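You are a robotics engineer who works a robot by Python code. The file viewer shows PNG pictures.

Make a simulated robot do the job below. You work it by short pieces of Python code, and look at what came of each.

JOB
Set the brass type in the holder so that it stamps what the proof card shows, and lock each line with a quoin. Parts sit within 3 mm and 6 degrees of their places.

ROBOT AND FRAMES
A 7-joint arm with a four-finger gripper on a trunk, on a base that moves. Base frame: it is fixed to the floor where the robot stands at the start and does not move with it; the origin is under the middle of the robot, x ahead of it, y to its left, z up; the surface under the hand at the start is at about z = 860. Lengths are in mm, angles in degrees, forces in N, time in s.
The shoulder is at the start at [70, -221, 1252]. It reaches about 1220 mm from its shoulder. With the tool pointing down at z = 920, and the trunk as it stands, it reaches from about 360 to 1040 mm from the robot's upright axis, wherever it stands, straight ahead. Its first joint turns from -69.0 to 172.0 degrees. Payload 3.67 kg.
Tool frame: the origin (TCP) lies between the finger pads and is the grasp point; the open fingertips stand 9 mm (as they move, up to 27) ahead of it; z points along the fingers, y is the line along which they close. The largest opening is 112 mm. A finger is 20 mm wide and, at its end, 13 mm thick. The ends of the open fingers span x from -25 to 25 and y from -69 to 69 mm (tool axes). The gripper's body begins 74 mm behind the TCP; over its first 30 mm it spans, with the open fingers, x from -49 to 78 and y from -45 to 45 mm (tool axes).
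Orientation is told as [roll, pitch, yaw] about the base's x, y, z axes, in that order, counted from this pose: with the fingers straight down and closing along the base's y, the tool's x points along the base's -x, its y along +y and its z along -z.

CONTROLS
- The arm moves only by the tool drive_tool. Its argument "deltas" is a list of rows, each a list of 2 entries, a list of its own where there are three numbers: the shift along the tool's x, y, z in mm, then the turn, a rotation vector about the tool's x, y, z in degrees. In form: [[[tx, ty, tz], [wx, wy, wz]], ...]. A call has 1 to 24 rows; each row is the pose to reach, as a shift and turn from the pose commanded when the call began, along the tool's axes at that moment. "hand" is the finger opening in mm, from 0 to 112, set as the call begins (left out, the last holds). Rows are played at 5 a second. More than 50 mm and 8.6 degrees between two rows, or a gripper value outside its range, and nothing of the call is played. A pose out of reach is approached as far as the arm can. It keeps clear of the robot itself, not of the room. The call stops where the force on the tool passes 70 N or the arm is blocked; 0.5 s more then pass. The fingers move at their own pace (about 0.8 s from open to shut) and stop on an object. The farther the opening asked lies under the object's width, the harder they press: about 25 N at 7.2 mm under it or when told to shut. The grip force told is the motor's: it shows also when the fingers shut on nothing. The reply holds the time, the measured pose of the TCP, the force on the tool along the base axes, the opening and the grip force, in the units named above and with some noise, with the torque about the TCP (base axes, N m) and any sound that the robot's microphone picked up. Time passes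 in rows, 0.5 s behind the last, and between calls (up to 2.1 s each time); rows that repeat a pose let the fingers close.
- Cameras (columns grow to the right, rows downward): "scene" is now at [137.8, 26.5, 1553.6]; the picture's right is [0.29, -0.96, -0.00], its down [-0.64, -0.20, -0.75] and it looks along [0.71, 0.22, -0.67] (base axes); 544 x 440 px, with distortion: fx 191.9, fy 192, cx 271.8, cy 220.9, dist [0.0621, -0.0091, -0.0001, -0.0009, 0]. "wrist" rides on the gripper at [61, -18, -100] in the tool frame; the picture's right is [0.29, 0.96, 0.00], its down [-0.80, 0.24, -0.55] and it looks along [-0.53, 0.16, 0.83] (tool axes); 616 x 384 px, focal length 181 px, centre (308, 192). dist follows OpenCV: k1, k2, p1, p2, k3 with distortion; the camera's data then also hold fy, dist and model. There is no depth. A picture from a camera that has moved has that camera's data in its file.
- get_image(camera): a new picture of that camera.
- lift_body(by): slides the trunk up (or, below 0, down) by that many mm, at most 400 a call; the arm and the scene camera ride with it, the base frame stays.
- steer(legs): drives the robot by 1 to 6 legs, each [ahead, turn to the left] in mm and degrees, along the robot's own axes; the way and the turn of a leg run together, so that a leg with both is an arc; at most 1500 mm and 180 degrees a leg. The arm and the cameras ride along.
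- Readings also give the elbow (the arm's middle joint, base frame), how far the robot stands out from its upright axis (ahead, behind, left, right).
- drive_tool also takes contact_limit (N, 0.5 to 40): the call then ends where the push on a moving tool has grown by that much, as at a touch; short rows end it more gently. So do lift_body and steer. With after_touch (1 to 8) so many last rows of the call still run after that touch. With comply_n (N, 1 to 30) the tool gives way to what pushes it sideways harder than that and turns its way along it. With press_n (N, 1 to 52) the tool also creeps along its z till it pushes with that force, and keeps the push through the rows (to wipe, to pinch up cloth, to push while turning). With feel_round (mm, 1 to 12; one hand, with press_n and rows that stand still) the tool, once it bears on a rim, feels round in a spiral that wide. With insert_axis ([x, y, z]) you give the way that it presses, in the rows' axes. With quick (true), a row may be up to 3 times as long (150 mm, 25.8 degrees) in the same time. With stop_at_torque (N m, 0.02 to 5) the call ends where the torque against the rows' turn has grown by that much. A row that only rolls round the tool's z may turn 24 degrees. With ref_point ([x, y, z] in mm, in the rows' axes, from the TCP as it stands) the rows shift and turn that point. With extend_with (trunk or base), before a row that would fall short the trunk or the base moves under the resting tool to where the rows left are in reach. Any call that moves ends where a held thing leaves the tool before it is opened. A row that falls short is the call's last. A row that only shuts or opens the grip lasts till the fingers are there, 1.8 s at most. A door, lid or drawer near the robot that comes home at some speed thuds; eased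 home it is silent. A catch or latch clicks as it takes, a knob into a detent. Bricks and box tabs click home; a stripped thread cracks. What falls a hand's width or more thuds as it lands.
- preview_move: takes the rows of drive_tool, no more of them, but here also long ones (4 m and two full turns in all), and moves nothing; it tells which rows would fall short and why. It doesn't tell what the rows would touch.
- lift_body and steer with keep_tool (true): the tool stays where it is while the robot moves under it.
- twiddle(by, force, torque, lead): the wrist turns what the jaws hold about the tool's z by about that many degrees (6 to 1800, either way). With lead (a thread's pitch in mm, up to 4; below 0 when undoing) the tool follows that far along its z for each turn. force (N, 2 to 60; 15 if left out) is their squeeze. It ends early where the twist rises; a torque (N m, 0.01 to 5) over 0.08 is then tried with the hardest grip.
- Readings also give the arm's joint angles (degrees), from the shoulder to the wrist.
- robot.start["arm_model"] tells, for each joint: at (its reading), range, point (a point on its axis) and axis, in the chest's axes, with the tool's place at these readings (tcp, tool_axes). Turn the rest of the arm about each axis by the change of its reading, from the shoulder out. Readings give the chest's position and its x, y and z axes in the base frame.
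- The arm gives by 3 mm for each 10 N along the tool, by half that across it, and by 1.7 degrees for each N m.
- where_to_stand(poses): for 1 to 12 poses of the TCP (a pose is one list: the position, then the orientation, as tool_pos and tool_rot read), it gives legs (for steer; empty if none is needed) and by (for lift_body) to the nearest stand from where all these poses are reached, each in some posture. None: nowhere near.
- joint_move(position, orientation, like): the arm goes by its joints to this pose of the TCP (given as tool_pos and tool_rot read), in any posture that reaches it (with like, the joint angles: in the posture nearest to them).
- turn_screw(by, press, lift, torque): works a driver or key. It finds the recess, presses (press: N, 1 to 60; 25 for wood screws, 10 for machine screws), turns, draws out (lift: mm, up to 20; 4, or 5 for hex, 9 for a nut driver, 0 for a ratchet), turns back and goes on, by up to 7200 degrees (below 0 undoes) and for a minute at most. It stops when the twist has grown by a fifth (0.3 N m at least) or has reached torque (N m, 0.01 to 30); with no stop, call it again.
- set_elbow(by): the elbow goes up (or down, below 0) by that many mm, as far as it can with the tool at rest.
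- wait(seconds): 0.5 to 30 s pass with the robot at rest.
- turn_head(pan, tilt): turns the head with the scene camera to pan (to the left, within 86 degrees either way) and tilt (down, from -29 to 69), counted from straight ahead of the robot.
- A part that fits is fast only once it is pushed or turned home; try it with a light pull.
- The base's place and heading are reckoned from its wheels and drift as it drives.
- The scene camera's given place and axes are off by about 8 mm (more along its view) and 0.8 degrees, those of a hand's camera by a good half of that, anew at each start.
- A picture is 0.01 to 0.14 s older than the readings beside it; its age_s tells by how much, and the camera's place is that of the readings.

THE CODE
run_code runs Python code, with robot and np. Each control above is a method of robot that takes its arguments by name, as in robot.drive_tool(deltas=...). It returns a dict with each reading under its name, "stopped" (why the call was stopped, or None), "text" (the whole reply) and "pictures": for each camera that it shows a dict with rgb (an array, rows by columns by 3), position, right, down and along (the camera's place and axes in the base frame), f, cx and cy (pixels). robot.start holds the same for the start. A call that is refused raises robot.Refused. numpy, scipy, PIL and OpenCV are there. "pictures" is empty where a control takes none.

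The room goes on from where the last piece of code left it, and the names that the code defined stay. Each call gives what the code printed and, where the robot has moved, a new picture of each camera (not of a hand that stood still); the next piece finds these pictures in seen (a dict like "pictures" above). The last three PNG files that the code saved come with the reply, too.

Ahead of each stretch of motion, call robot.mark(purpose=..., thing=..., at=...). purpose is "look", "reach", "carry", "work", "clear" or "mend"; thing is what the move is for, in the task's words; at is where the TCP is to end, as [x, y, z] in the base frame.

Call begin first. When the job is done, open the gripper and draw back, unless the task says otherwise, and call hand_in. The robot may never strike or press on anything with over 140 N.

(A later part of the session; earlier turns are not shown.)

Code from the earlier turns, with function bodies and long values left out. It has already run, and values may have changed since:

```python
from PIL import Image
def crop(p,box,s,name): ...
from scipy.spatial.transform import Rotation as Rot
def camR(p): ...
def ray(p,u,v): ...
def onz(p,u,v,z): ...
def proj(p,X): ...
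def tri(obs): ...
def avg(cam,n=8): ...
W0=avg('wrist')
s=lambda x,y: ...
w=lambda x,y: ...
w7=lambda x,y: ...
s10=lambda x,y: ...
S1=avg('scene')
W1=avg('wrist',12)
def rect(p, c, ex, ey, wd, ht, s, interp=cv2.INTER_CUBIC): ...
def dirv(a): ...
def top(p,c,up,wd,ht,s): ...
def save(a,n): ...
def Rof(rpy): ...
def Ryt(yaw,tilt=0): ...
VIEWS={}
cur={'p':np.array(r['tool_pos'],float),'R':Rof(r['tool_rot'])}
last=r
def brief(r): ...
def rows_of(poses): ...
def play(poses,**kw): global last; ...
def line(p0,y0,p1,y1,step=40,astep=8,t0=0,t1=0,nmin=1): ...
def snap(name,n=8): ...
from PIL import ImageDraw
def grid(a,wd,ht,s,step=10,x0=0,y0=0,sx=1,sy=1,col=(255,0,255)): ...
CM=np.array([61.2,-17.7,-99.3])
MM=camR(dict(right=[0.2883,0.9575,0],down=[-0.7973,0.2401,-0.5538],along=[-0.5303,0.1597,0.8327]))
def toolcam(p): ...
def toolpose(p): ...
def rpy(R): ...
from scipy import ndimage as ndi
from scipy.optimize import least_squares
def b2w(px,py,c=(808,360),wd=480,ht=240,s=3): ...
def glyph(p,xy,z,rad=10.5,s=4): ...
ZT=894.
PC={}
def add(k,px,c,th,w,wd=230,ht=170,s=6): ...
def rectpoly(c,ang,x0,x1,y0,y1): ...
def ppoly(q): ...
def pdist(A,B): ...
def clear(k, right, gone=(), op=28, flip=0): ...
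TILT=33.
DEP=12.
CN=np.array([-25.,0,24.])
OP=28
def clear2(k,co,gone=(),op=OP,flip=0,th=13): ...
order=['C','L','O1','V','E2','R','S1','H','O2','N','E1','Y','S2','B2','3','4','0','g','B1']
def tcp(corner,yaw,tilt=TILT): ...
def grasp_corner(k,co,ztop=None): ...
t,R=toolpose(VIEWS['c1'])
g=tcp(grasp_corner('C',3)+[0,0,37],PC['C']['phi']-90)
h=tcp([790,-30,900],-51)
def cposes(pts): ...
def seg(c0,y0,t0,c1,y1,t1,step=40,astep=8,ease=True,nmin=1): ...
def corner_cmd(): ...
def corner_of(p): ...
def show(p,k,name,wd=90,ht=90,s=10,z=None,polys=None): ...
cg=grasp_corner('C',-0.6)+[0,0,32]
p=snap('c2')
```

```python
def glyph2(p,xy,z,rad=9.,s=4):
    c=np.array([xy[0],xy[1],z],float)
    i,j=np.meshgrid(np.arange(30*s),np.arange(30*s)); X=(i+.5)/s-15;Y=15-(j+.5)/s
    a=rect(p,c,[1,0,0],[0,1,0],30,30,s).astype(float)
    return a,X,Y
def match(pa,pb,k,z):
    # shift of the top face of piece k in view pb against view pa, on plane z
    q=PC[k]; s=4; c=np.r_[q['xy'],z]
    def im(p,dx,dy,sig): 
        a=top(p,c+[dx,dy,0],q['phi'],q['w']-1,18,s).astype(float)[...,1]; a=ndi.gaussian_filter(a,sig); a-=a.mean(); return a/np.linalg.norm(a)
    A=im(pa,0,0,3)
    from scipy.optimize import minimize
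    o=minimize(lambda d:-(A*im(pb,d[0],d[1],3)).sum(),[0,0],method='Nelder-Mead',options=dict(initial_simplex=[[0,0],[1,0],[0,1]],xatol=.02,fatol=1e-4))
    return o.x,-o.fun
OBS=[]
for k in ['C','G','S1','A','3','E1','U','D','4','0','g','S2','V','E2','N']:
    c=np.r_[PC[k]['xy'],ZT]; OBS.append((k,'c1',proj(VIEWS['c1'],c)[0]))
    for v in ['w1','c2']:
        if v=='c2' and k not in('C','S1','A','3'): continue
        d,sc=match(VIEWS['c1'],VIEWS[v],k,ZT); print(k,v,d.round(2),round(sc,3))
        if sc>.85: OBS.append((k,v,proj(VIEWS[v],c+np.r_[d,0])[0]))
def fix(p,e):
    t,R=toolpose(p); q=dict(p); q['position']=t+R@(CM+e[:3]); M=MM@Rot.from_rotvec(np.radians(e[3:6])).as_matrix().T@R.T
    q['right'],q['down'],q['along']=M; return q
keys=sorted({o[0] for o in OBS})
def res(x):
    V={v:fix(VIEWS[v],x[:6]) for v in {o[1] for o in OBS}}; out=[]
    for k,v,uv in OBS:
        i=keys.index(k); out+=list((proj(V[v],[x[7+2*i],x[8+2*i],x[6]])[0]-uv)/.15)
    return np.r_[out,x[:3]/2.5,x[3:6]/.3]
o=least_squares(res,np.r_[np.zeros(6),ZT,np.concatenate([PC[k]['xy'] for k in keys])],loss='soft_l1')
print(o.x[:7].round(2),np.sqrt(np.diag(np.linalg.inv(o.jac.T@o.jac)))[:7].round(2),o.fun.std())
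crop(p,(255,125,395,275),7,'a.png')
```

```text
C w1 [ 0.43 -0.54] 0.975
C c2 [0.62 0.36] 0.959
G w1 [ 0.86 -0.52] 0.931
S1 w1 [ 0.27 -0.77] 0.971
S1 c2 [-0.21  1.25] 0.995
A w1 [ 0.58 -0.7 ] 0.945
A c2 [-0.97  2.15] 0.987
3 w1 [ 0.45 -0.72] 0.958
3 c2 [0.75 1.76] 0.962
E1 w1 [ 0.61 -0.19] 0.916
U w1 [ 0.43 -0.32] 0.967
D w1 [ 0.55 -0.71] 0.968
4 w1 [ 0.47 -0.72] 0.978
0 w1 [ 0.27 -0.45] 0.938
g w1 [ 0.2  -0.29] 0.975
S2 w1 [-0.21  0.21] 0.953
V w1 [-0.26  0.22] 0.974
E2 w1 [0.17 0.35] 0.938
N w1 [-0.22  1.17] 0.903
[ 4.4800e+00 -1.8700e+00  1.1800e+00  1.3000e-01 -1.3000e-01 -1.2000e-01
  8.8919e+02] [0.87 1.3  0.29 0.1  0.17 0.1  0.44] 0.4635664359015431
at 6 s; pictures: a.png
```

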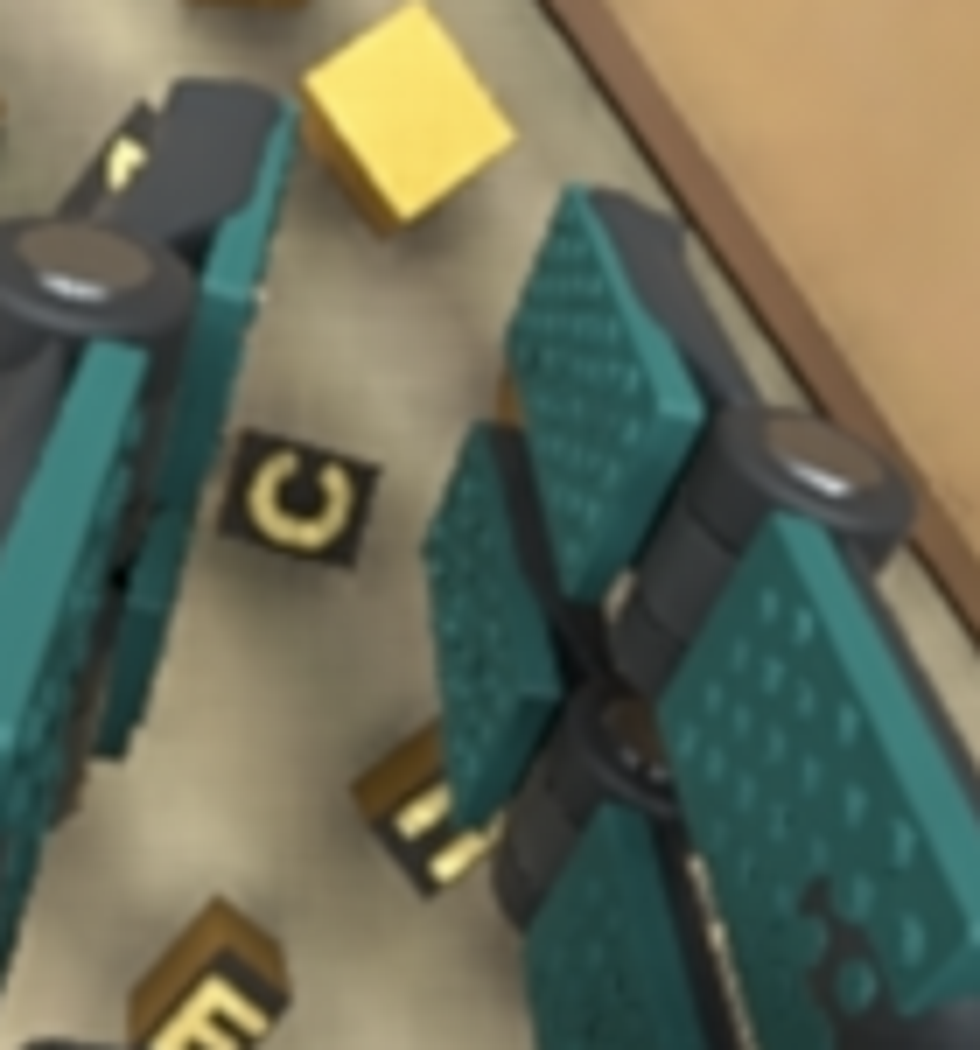

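```python
c7=lambda x,y:np.array([255+(x+.5)/7-.5,125+(y+.5)/7-.5])
TC=toolcam(W1)
pc=lambda x,y:proj(TC,[(x+.5)/9-50,56,-10-40+(y+.5)/9])[0]
pb=lambda x,y:proj(TC,[24.5,(x+.5)/8-85,-20-50+(y+.5)/8])[0]
# (opening index, side, xsign, outer?, top?, pixel)
FO=[(0,1,1,1,0,c7(572,186)),(0,1,1,0,0,c7(505,345)),(0,1,1,1,1,c7(665,412)),(0,1,-1,0,0,c7(478,424)),(0,1,-1,1,0,c7(422,548)),(0,1,-1,1,1,c7(452,812)),(0,-1,1,1,0,c7(298,108)),(0,-1,1,1,1,c7(250,292)),(0,-1,-1,1,1,c7(128,745)),
(1,1,-1,1,0,pc(215,512)),(1,1,-1,0,0,pc(385,510)),(1,1,1,0,0,pc(480,510)),(1,1,1,1,0,pc(650,512)),(1,1,-1,1,1,pc(233,108)),(1,1,-1,0,1,pc(392,110)),(1,1,1,0,1,pc(495,108)),(1,1,1,1,1,pc(652,110)),(1,-1,1,1,0,pb(266,550)),(1,-1,1,1,1,pb(250,238)),(1,1,1,1,0,pb(1095,565)),(1,1,1,1,1,pb(1105,245))]
def tcam(e):
    q=dict(TC); q['position']=CM+e[:3]; q['right'],q['down'],q['along']=MM@Rot.from_rotvec(np.radians(e[3:6])).as_matrix().T; return q
def fres(e,f):
    a,b,z0,z1,L,t0,t1,dy=f; q=tcam(e); out=[]
    for oi,sd,xs,ou,tp,uv in FO:
        X=[xs*(a if ou else b), sd*((27.8,112)[oi]/2+dy+(tp-.5)*(t0,t1)[oi]), (z0,z1)[oi]-tp*L]
        out+=list((proj(q,X)[0]-uv)/.6)
    return np.r_[out,(z1-9)/1.5,dy/.4]
f0=[24,5,24,9,45,0,0,0]
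o1=least_squares(lambda x:np.r_[fres(x[:6],x[6:]),x[:3]/3,x[3:6]/.4],np.r_[np.zeros(6),f0],loss='soft_l1')
np.set_printoptions(suppress=True,precision=2,linewidth=150)
print(o1.x,np.sqrt(np.diag(np.linalg.inv(o1.jac.T@o1.jac))),o1.fun.std())
o2=least_squares(lambda x:np.r_[res(x[:-8]),fres(x[:6],x[-8:])],np.r_[o.x,f0],loss='soft_l1')
sd=np.sqrt(np.diag(np.linalg.inv(o2.jac.T@o2.jac)))
print(o2.x[:7],o2.x[-8:],sd[:7],sd[-8:],o2.fun.std())
```

```text
[ 3.33 -0.81 -0.01  0.17  0.03  0.05 24.34  5.6  26.79  9.   43.7   1.4   1.78  1.26] [0.61 0.61 1.49 0.24 0.28 0.19 0.26 0.25 1.48 1.35 0.62 0.37 0.41 0.25] 0.9972243830286419
[  3.49  -1.18   1.17   0.06   0.    -0.06 889.35] [24.39  5.64 28.2  10.23 43.68  1.39  1.84  1.38] [0.38 0.15 0.28 0.05 0.07 0.07 0.43] [0.2  0.25 0.77 0.56 0.48 0.35 0.34 0.21] 0.7649917203358516
at 6 s; pictures: none, as the robot has not moved
```

```python
E=o2.x[:6].copy(); ZT=889.4; CN=np.array([-24.4,0,28.0])
RAW=dict(VIEWS)
def fixv(p):
    q=fix(p,E); q['tp'],q['tR']=toolpose(p); return q
for k in PC:
    v='w1' if k in('L','H','F','Y','O2','R','O1','8') else 'c1'
    uv=proj(RAW[v],np.r_[PC[k]['xy'],894])[0]; PC[k]['xy']=onz(fixv(RAW[v]),*uv,ZT)[:2]
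VIEWS={k:fixv(v) for k,v in RAW.items()}
def snap(name,n=6):
    RAW[name]=avg('wrist',n); VIEWS[name]=fixv(RAW[name]); return VIEWS[name]
def corner_of(p): return p['tp']+p['tR']@CN,rpy(p['tR'])
p=VIEWS['c2']
show(p,'C','a.png',wd=60,ht=50,s=16)
def showall(p,c,up,wd,ht,s,name,z=None):
    c=np.r_[c[:2],z or ZT]; im=Image.fromarray(top(p,c,up,wd,ht,s)); d=ImageDraw.Draw(im)
    def px(X): X=np.array(X)[:2]-c[:2]; return ((X@dirv(up-90)[:2]+wd/2)*s,(ht/2-X@dirv(up)[:2])*s)
    for j,o in PC.items():
        if not o.get('gone'):
            pl=[px(x) for x in ppoly(o)]; d.line(pl+pl[:1],fill=(0,255,255)); d.line([px(o['xy']+dirv(o['phi'])[:2]*10),px(o['xy']+dirv(o['phi'])[:2]*14)],fill=(255,0,0))
    im.save(name)
showall(VIEWS['c1'],[830,270],23.6,230,170,6,'b.png')
print(corner_of(p),corner_cmd())
```

```text
(array([816.66, 299.26, 911.54]), array([ 0.09, 33.06, 63.88])) [814.92 297.46 910.97]
at 6 s; pictures: a.png, b.png
```

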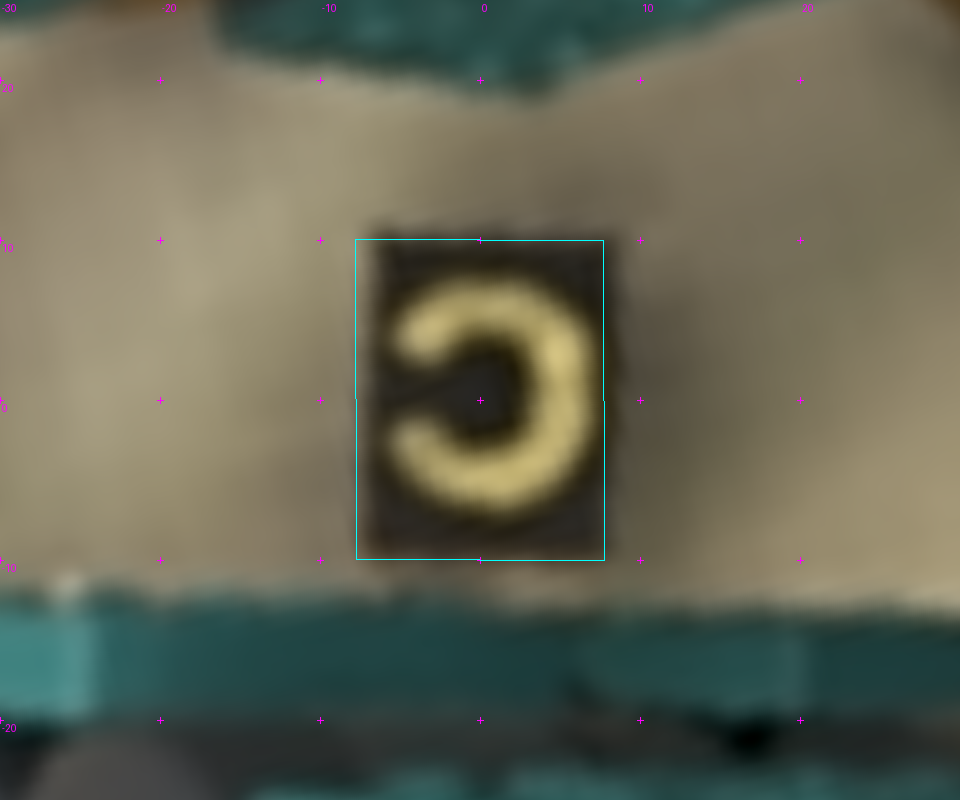

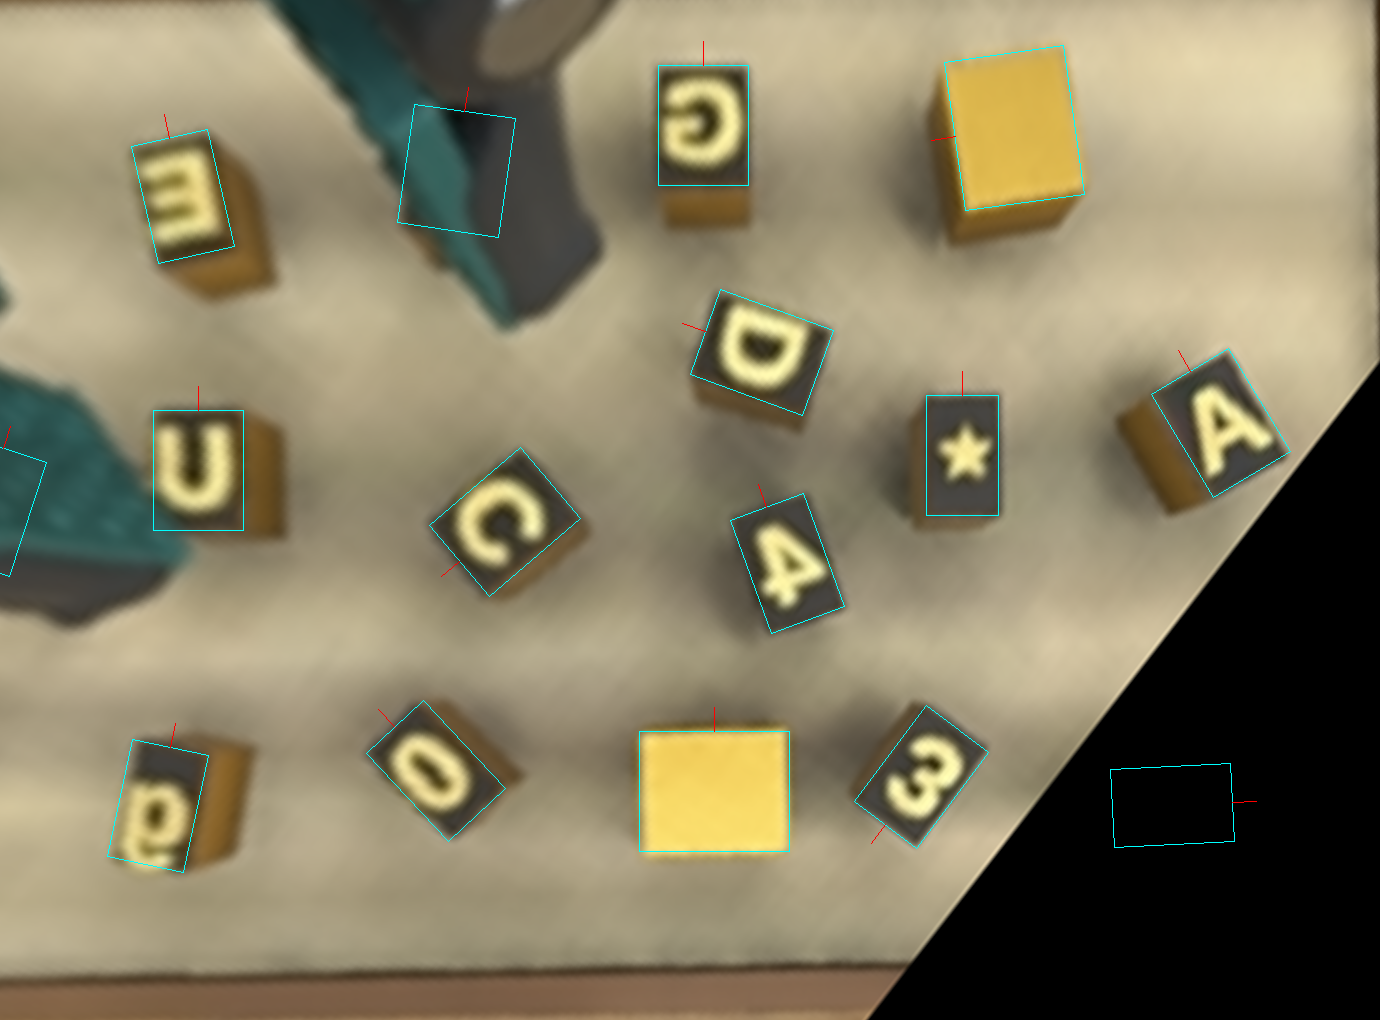

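```python
def adj(k,dx=0,dy=0,da=0,w=None):
    q=PC[k]; q['xy']=q['xy']+dx*dirv(q['phi']-90)[:2]+dy*dirv(q['phi'])[:2]; q['phi']+=da
    if w: q['w']=w
def sync(p): cur['p'],cur['R']=p['tp'].copy(),p['tR'].copy()
adj('C',.7,.4,-1.5,15.2); sync(p)
cg=grasp_corner('C',PC['C']['w']/2-8.4)-0.5*dirv(PC['C']['phi']); yw=PC['C']['phi']-90
r=play(cposes([(cg+[0,0,18],yw,TILT),(cg+[0,0,6],yw,TILT),(cg,yw,TILT)]),contact_limit=6)
p=snap('c3'); print(corner_of(p),cg)
show(p,'C','a.png',wd=60,ht=50,s=16)
```

```text
t 8.0 pos [812.5, 290.3, 913.3] rot [0.0, 32.8, 62.9] F [-0.6, 0.0, 0.1] T [0.03, -0.01, 0.0] grip 27.8 0.1 stopped None j [119.4, -0.4, 4.3, 85.3, -16.7, -66.3, -10.8]
(array([814.98, 296.01, 875.86]), array([ 0.15, 32.86, 62.74])) [815.81 297.3  877.4 ]
at 8 s; pictures: scene, wrist, a.png
```

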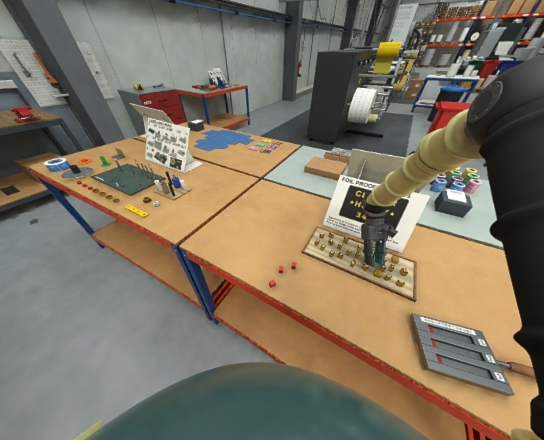

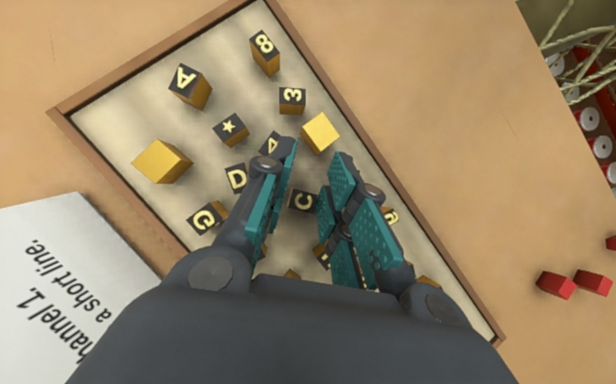

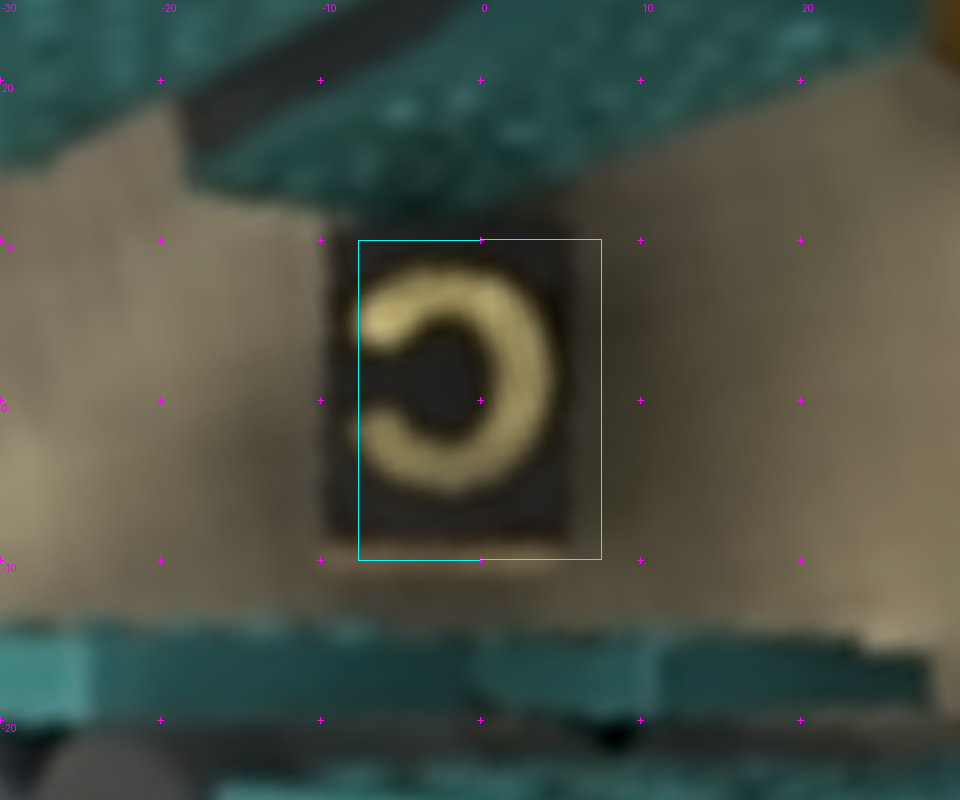

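```python
for k in ['C','S1','A','3','4','D','G']:
    for v in ['c2','c3']:
        d,sc=match(VIEWS['c1'],VIEWS[v],k,ZT); print(k,v,d.round(2),round(sc,3),end='   ')
    print()
print(RAW['c2']['age_s'],RAW['c3']['age_s'],seen['wrist']['position'],RAW['c3']['position'],seen['wrist']['age_s'])
print(last['text'])
showall(VIEWS['c3'],[830,270],23.6,230,170,5,'b.png')
d=np.abs(np.asarray(seen['wrist']['rgb'],float)-RAW['c3']['rgb']); print(d.mean())
```

```text
C c2 [ 0.16 -0.18] 0.982   C c3 [-1.88 -1.35] 0.949   
S1 c2 [ 0.04 -0.19] 0.996   S1 c3 [-2.13 -0.95] 0.995   
A c2 [-0.37  0.14] 0.992   A c3 [-2.63 -0.53] 0.982   
3 c2 [0.19 0.  ] 0.97   3 c3 [-1.71 -0.76] 0.964   
4 c2 [ 0.26 -1.16] 0.47   4 c3 [-1.6  -1.51] 0.859   
D c2 [ 0.26 -0.33] 0.685   D c3 [-2.25 -1.18] 0.973   
G c2 [-0.23 -0.29] 0.986   G c3 [-2.53 -1.31] 0.975   
0.096 0.095 [ 829.7  285.2 1029.2] [ 829.7  285.2 1029.2] 0.095
t: 8.0
tool_pos: [812.5, 290.3, 913.3]
tool_rot: [0.0, 32.8, 62.9]
wrist_force: [-0.6, 0.0, 0.1]
wrist_torque: [0.03, -0.01, 0.0]
grip_width: 27.8
grip_force: 0.1
joint angles: [119.4, -0.4, 4.3, 85.3, -16.7, -66.3, -10.8]
elbow: [649.4, 189.0, 1477.2]
joints allow a turn about the tool's z of: [210.0, -190.0]
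trunk travel left (down, up): [-700.0, 140.0]
robot x, y, heading: [91.5, 33.1, 37.3]
stands out: [905.0, 280.0, 300.0, 300.0]
chest position: [92.6, 31.8, 1252.7]
chest axes: [[0.7952, 0.6064, -0.0002], [-0.6064, 0.7952, 0.0003], [0.0003, -0.0002, 1.0]]
head pan, tilt: [17.1, 41.8]
1.5932262543590672
at 8 s; pictures: b.png
```

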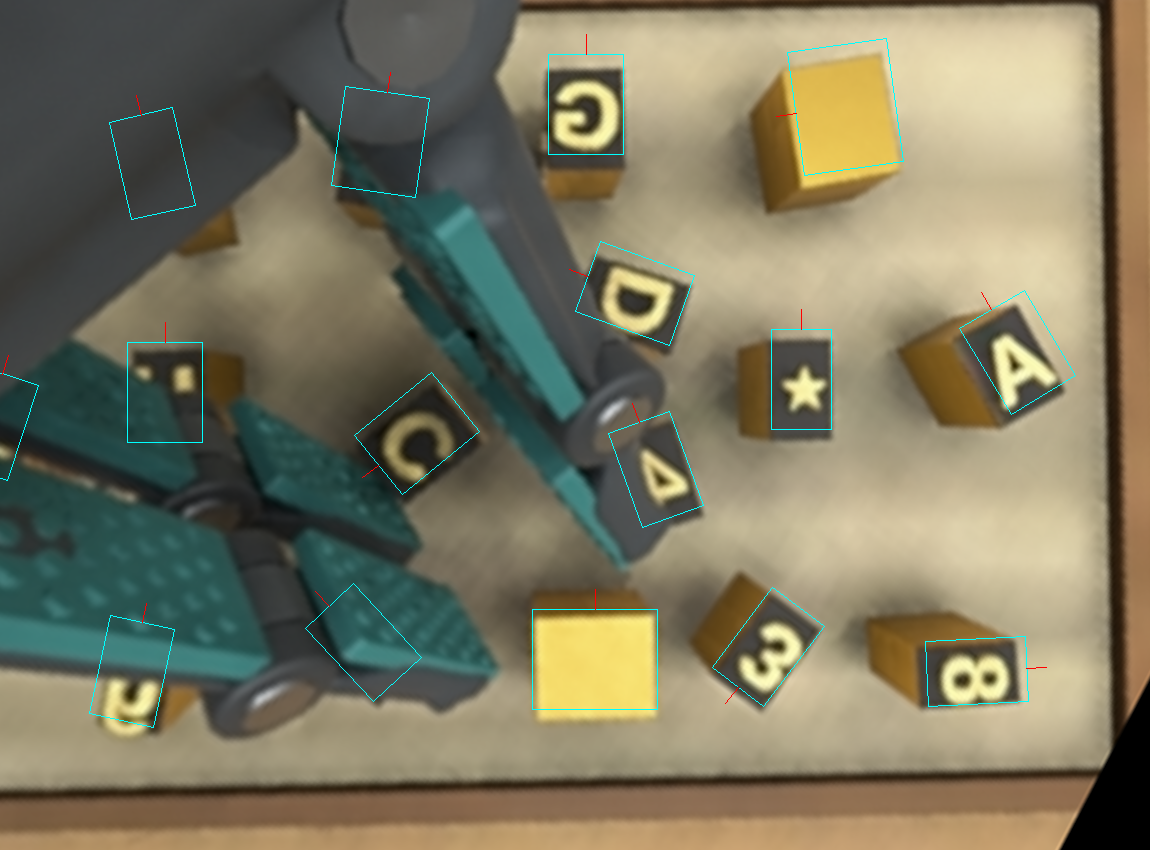

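```python
def sm(s): s=np.clip(s,0,1); return s*s*(3-2*s)
def arc(c0,y0,c1,y1,zc,t0=TILT,t1=TILT,lift=None,step=42,astep=8.2):
    # straight up by lift, then one smooth sweep at height zc that ends at c1
    c0=np.array(c0,float);c1=np.array(c1,float); pts=[]
    zl=c0[2]+lift
    pts+=[(np.r_[c0[:2],c0[2]+lift*f],y0,t0) for f in(.3,1)]
    for n in range(3,40):
        s=np.arange(1,n+1)/n; u=.75*s+.25*sm(s)
        out=[(np.r_[c0[:2]+(c1[:2]-c0[:2])*a, zl+(c1[2]-zl)*a+max(0,zc-(zl+c1[2])/2)*np.sin(np.pi*a)**.8*(a<1)],y0+(y1-y0)*a,t0+(t1-t0)*a) for a in np.minimum(u,1)]
        Q=cposes([pts[-1]]+out)
        if max(np.linalg.norm(a[0]-b[0]) for a,b in zip(Q,Q[1:]))<step and max(np.degrees(Rot.from_matrix(a[1].T@b[1]).magnitude()) for a,b in zip(Q,Q[1:]))<astep: break
    return pts+out
YH=39.4-90
c0=corner_cmd(); cend=np.array([799,-33,925.])
full=arc(c0,yw,cend,YH,950,lift=36); print(len(full))
robot.mark(purpose="carry",thing="type C",at=tcp([799,-33,880],YH)[0].round().tolist())
here=(cur['p'].copy(),cur['R'].copy())
r=play([here]+cposes(full[:12]),hand=13)
PC['C']['gone']=True
p=snap('c4'); print(corner_of(p),full[11])
crop(p,(0,0,616,384),2,'a.png')
```

```text
18
t 11.4 pos [798.9, 86.0, 984.5] rot [-0.3, 33.3, -9.4] F [-0.3, 0.3, -1.8] T [-0.04, 0.04, 0.01] grip 21.1 24.3 stopped None j [136.2, 20.0, -12.8, 105.6, 9.5, -58.3, 17.7]
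(array([803.34,  84.44, 949.15]), array([-0.21, 33.31, -9.25])) (array([805.06,  86.03, 949.26]), np.float64(-9.808203124999991), np.float64(33.0))
at 11 s; pictures: scene, wrist, a.png
```

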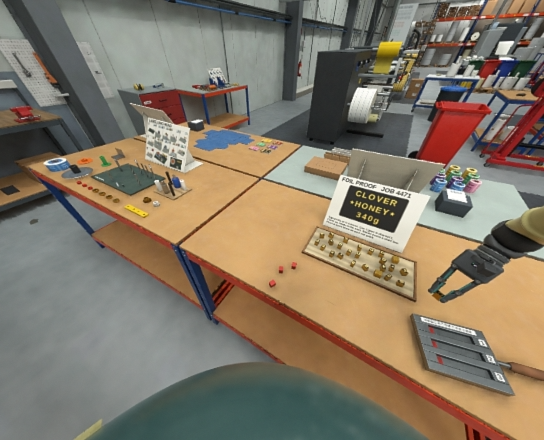

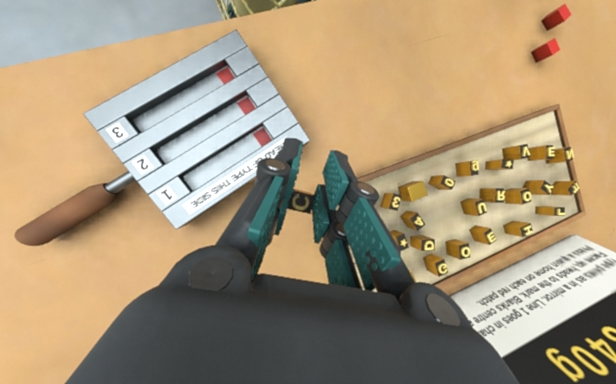

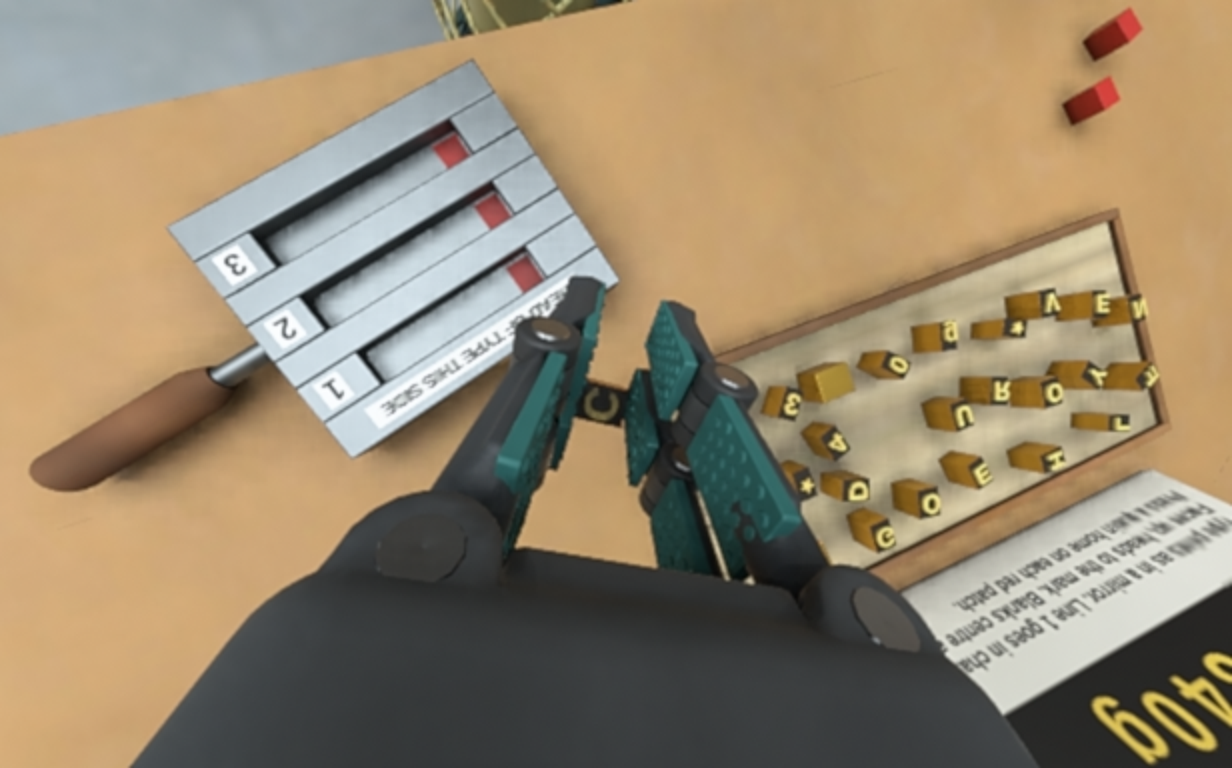

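```python
def hand_cam(p):
    # camera in the frame of the leaned grasp: origin at the pad corner, x to the piece's right, y to its head, z up
    q=dict(p); R=Ryt(0,TILT); q['position']=R@(CM+E[:3]-CN); q['right'],q['down'],q['along']=MM@Rot.from_rotvec(np.radians(E[3:6])).as_matrix().T@R.T; return q
def showhand(p,name,z=DEP,wd=50,ht=40,s=16):
    save(grid(rect(hand_cam(p),[0,0,z],[1,0,0],[0,1,0],wd,ht,s),wd,ht,s,step=5),name)
print(hand_cam(p)['position'])
showhand(p,'b.png',z=13.5)
save(grid(top(p,[742,-15,873],39.4,210,170,6),210,170,6),'a.png')
save(top(p,[808,360,ZT],23.6,480,240,3),'c.png')
```

```text
[ -6.02 -18.88 154.3 ]
at 11 s; pictures: b.png, a.png, c.png
```

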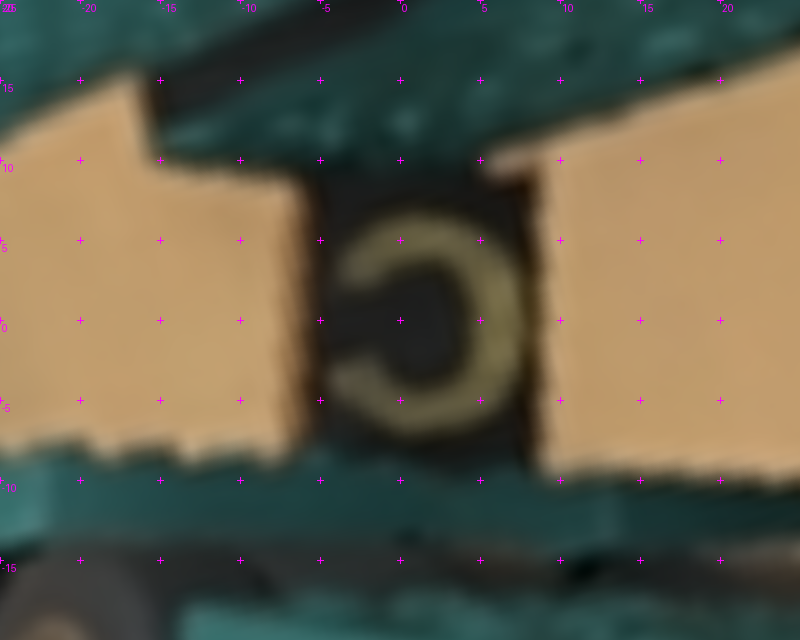

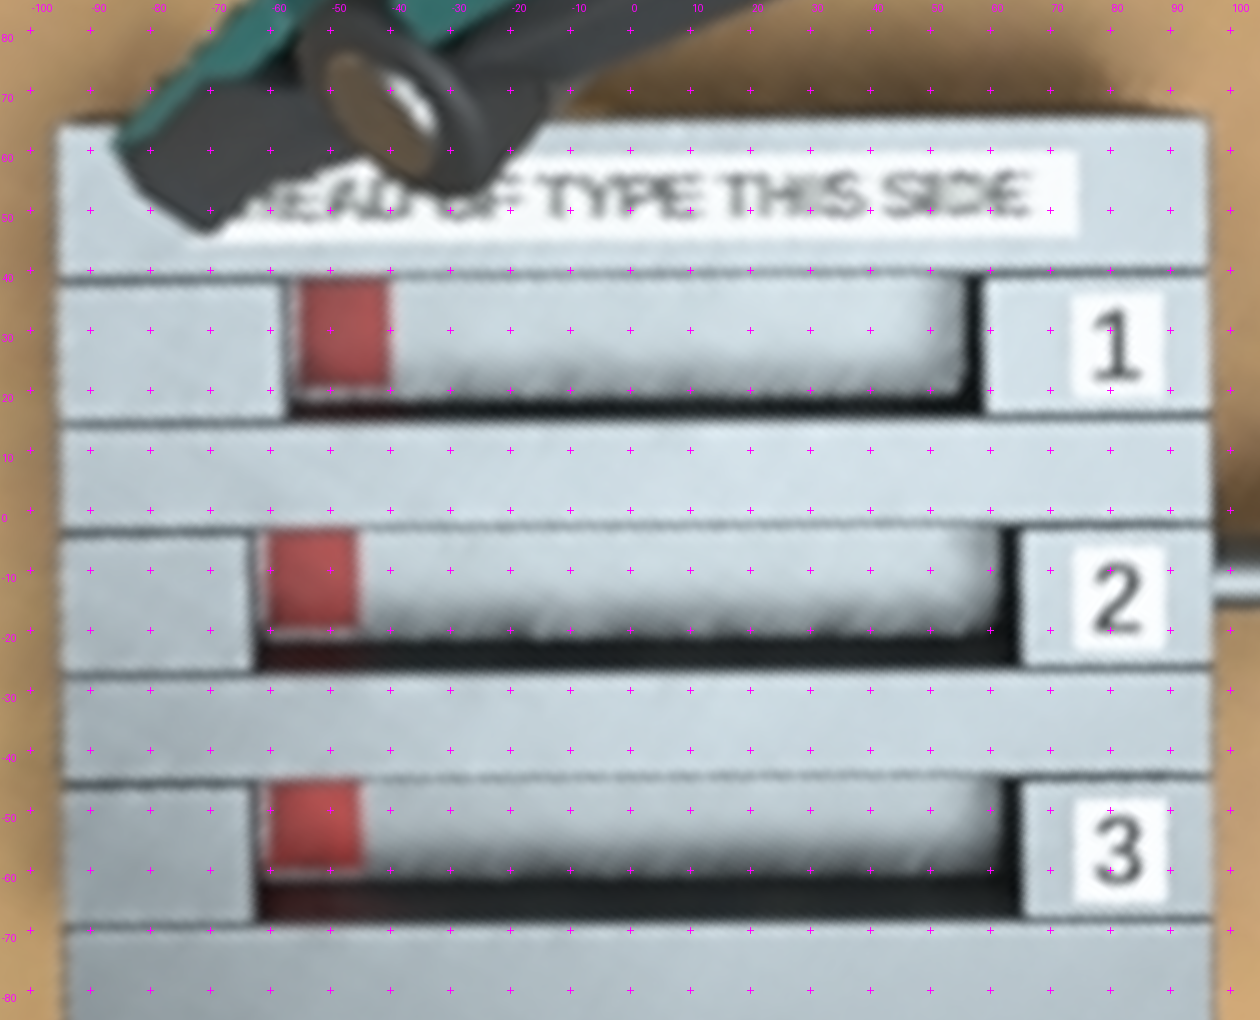

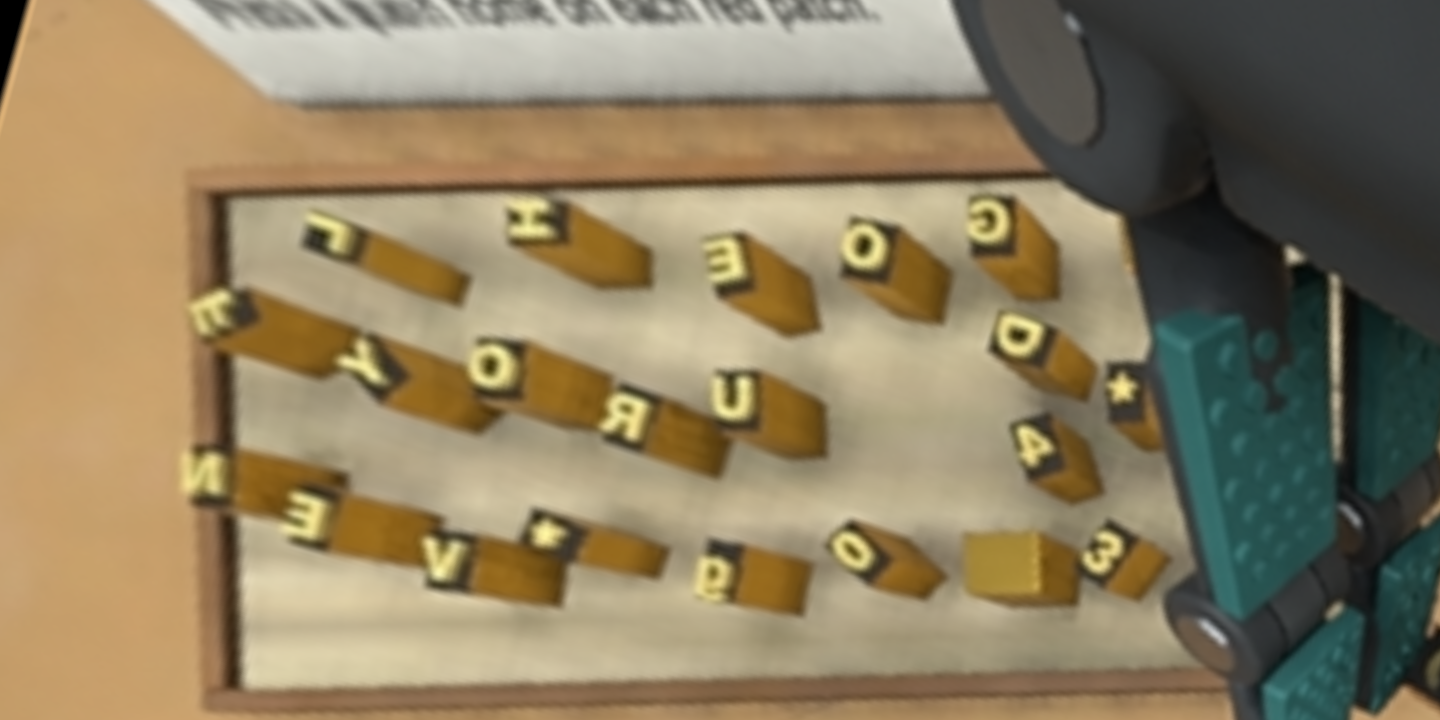

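```python
from scipy.optimize import minimize
def match(pa,pb,k,z,init=(0,0),sig=3):
    q=PC[k]; s=4; c=np.r_[q['xy'],z]
    def im(p,dx,dy): 
        a=top(p,c+[dx,dy,0],q['phi'],q['w']-1,18,s).astype(float)[...,1]; a=ndi.gaussian_filter(a,sig); a-=a.mean(); return a/np.linalg.norm(a)
    A=im(pa,0,0); f=lambda d:-(A*im(pb,d[0],d[1])).sum()
    b=min([(f([init[0]+i,init[1]+j]),init[0]+i,init[1]+j) for i in(-3,-1.5,0,1.5,3) for j in(-3,-1.5,0,1.5,3)]); x0=np.array(b[1:])
    o=minimize(f,x0,method='Nelder-Mead',options=dict(initial_simplex=[x0,x0+[1,0],x0+[0,1]],xatol=.02,fatol=1e-4))
    return o.x,-o.fun
OBS=[]
for k in PC:
    if k in('B1','B2','C'): continue
    ref='c4' if k in('L','H','F','Y','O2','R','O1') else ('c3' if k=='8' else 'c1')
    c=np.r_[PC[k]['xy'],ZT]; ob=[(k,ref,proj(VIEWS[ref],c)[0])]; txt=k
    for v in ['w1','c1','c2','c3','c4']:
        if v==ref: continue
        d,sc=match(VIEWS[ref],VIEWS[v],k,ZT)
        if sc>.9 and np.abs(d).max()<5: ob.append((k,v,proj(VIEWS[v],c+np.r_[d,0])[0])); txt+=f'  {v} {d.round(1)}'
    print(txt)
    if len(ob)>1: OBS+=ob
keys=sorted({o[0] for o in OBS}); vs=['w1','c1','c2','c3','c4']
def nudge(p,d):
    # shift the view's pose by d[:3] and turn it by d[3:] (degrees, base axes) about the TCP
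    Q=Rot.from_rotvec(np.radians(d[3:6])).as_matrix(); q=dict(p)
    q['position']=p['tp']+d[:3]+Q@(p['position']-p['tp']); q['right'],q['down'],q['along']=camR(p)@Q.T; q['tp']=p['tp']+d[:3]; q['tR']=Q@p['tR']; return q
def res2(x):
    e=x[:6]; V={}
    for i,v in enumerate(vs):
        q=fix(RAW[v],e); q['tp'],q['tR']=toolpose(RAW[v]); V[v]=nudge(q,x[15+6*i:21+6*i])
    out=[]; n=15+6*len(vs)
    for k,v,uv in OBS:
        i=keys.index(k); out+=list((proj(V[v],[x[n+2*i],x[n+1+2*i],x[6]])[0]-uv)/.2)
    return np.r_[out,e[:3]/2.5,e[3:]/.3,fres(e,x[7:15]),(x[15:n].reshape(-1,6)/[.8,.8,.8,.15,.15,.15]).ravel()]
o3=least_squares(res2,np.r_[E,ZT,o2.x[-8:],np.zeros(6*len(vs)),np.concatenate([PC[k]['xy'] for k in keys])],loss='soft_l1')
sd=np.sqrt(np.diag(np.linalg.inv(o3.jac.T@o3.jac)))
print(o3.x[:15],sd[:15],o3.fun.std()); print(o3.x[15:45].reshape(-1,6))
```

```text
code23:6: RuntimeWarning: invalid value encountered in divide
  a=top(p,c+[dx,dy,0],q['phi'],q['w']-1,18,s).astype(float)[...,1]; a=ndi.gaussian_filter(a,sig); a-=a.mean(); return a/np.linalg.norm(a)
L
H
F
Y
O2
R
N  w1 [-0.1  0.6]
E2  w1 [ 0.2 -0.1]
V  w1 [-0.2  0.1]
S2  w1 [-0.2  0.2]
g  w1 [ 0.1 -0.1]
E1  w1 [ 0.  -0.1]  c4 [-4.7  3.3]
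U  w1 [ 0.1 -0.2]
G  w1 [ 0.1 -0.1]  c2 [-0.2 -0.3]  c3 [-2.5 -1.3]  c4 [-4.   2.7]
D  w1 [-0.  -0.2]  c3 [-2.3 -1.2]  c4 [-4.2  2.1]
4  w1 [ 0.  -0.1]  c4 [-4.4  1.8]
S1  w1 [-0.3 -0. ]  c2 [ 0.  -0.2]  c3 [-2.1 -0.9]  c4 [-4.   1.7]
A  w1 [-0.1  0.2]  c2 [-0.4  0.1]  c3 [-2.6 -0.5]
0  w1 [ 0.1 -0. ]
3  w1 [0.1 0.1]  c2 [0.2 0. ]  c3 [-1.7 -0.8]  c4 [-4.5  1.1]
8  c2 [2.  0.6]
O1  w1 [ 4.5 -2.9]
[  3.39  -0.93  -1.01   0.05   0.09   0.14 890.71  24.46   5.59  26.02   8.14  43.81   1.36   1.7    1.3 ] [0.51 0.35 1.26 0.13 0.17 0.15 1.31 0.25 0.25 1.45 1.3  0.53 0.35 0.36 0.23] 0.6594802866322421
[[-0.46  0.32  0.11 -0.    0.03  0.03]
 [-0.29 -0.09 -0.38  0.09  0.07  0.02]
 [-1.11 -0.5   0.32 -0.04  0.03 -0.01]
 [ 0.88  0.36  0.69  0.01 -0.02 -0.  ]
 [ 1.72 -0.12 -0.85 -0.13  0.01 -0.22]]
at 11 s; pictures: none, as the robot has not moved
```

```python
g=robot.get_image(camera='wrist')['pictures']['wrist']; print(g['position'],RAW['c4']['position'],g['age_s'],np.abs(np.asarray(g['rgb'],float)-RAW['c4']['rgb']).mean())
E=o3.x[:6].copy(); ZT=float(o3.x[6]); CN=np.array([-24.45,0,26.0])
for i,v in enumerate(vs): VIEWS[v]=nudge(fixv(RAW[v]),o3.x[15+6*i:21+6*i])
for i,k in enumerate(keys): PC[k]['xy']=o3.x[45+2*i:47+2*i].copy()
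def showbox(p,c,up,wd,ht,s,name,H,ks=None):
    c=np.r_[c[:2],ZT]; im=Image.fromarray(top(p,c,up,wd,ht,s)); d=ImageDraw.Draw(im)
    def px(X,z):
        X=onz(p,*proj(p,np.r_[X,z])[0],ZT)[:2]-c[:2]; return ((X@dirv(up-90)[:2]+wd/2)*s,(ht/2-X@dirv(up)[:2])*s)
    for j,o in PC.items():
        if not o.get('gone'):
            pl=[px(x,ZT) for x in ppoly(o)]; d.line(pl+pl[:1],fill=(0,255,255))
            pl=[px(x,ZT-H) for x in ppoly(o)]; d.line(pl+pl[:1],fill=(255,0,255))
    im.save(name)
showbox(VIEWS['c4'],[775,440],23.6,260,170,5,'a.png',22)
showbox(VIEWS['c3'],[850,225],23.6,150,150,7,'b.png',22)
```

```text
[ 799.    67.7 1102.6] [ 799.    67.7 1102.6] 0.102 3.0140965082371327
at 11 s; pictures: a.png, b.png
```

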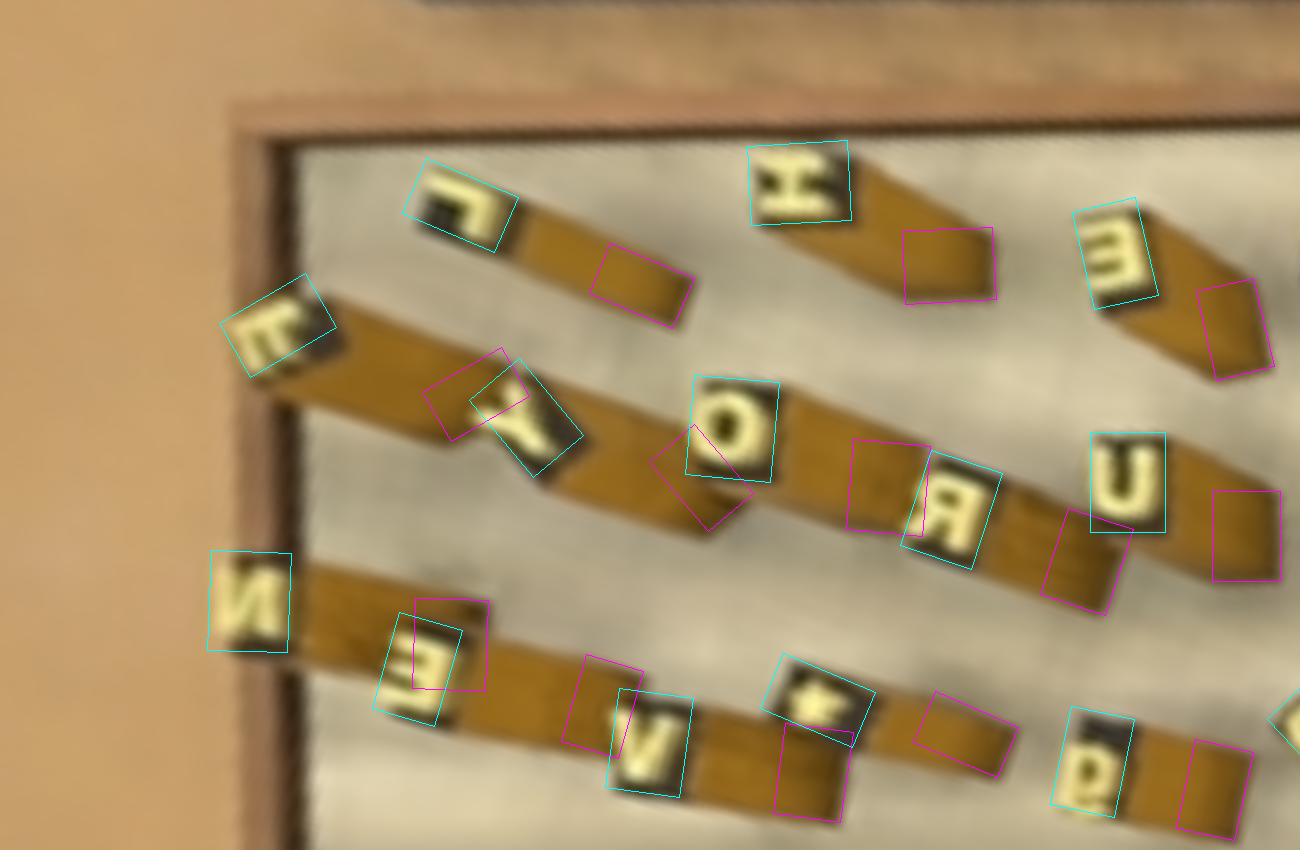

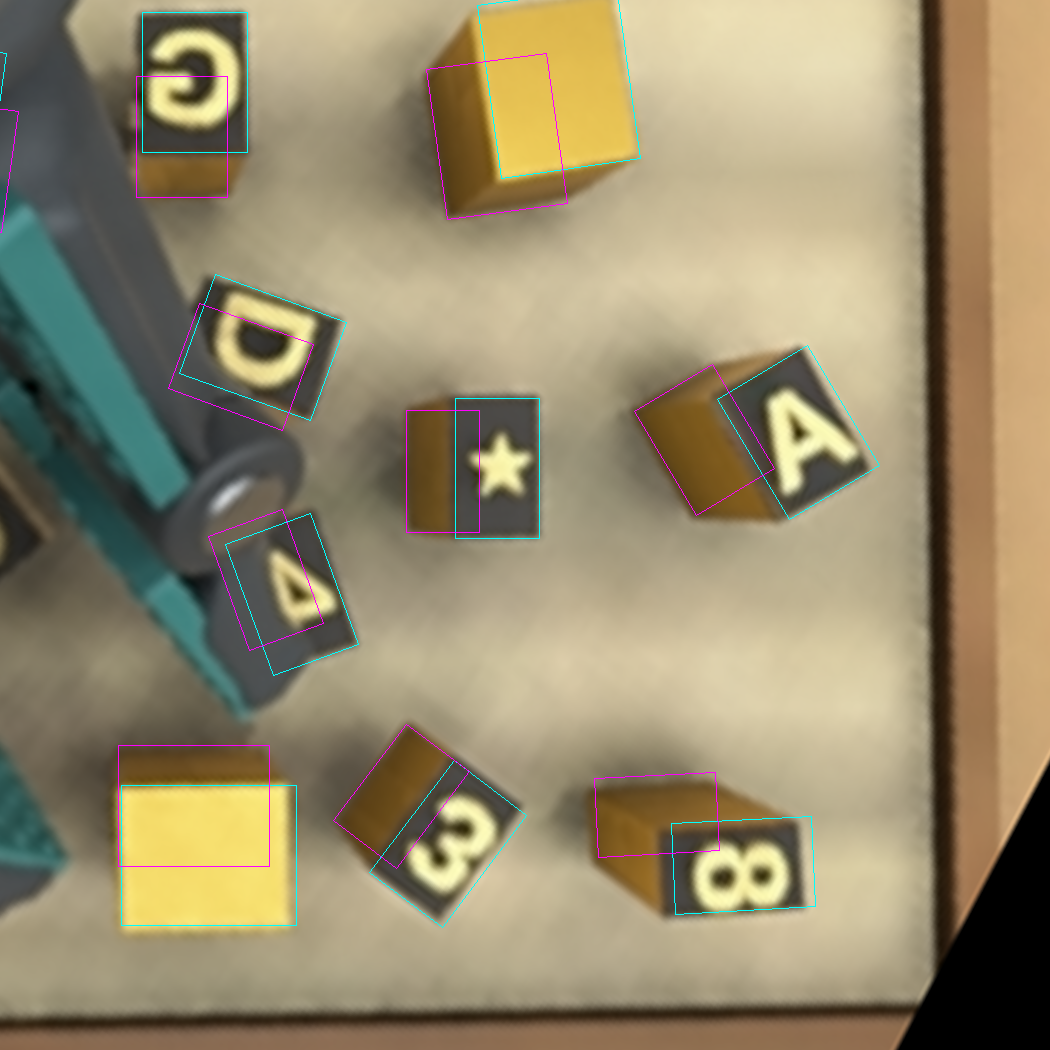

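```python
p=VIEWS['c4']; W0f=fixv(W0)
pold=fix(RAW['c4'],o2.x[:6])
def hp(px,py): return proj(pold,np.r_[b2(px,py),873])[0]
def b2(px,py): return (np.array([742,-15,0])+dirv(39.4-90)*(px/6-105)+dirv(39.4)*(85-py/6))[:2]
def wp(px,py): return proj(W0,np.array([742,-15,875])+dirv(39.4-90)*(px/4-120)+dirv(39.4)*(100-py/4))[0]
for n,a,b in [('far left',(56,123),(110,106)),('far right',(1207,118),(854,103)),('lab1',(1118,345),(795,246)),('lab2',(1119,598),(795,413)),('lab3',(1121,852),(795,577)),('ch3 nl',(258,924),(234,626))]:
    print(n,tri([(p,*hp(*a)),(W0f,*wp(*b))]))
save(grid(top(p,[742,-22,880],39.8,210,180,6),210,180,6),'a.png')
```

```text
far left (array([735.57,  98.7 , 878.97]), [array([-0.2,  0.2]), array([ 0.2, -0.1])])
far right (array([852.63, -44.95, 880.99]), [array([ 0.6, -0.8]), array([-0.3,  0.3])])
lab1 (array([815.26, -56.5 , 882.06]), [array([ 0.5, -0.6]), array([-0.2,  0.2])])
lab2 (array([783.65, -82.41, 881.96]), [array([ 0.5, -0.6]), array([-0.3,  0.3])])
lab3 (array([ 752.18, -108.1 ,  882.62]), [array([ 0.5, -0.5]), array([-0.3,  0.3])])
ch3 nl (array([655.48,  -8.22, 881.28]), [array([ 0.1, -0.1]), array([-0.1,  0. ])])
at 11 s; pictures: a.png
```

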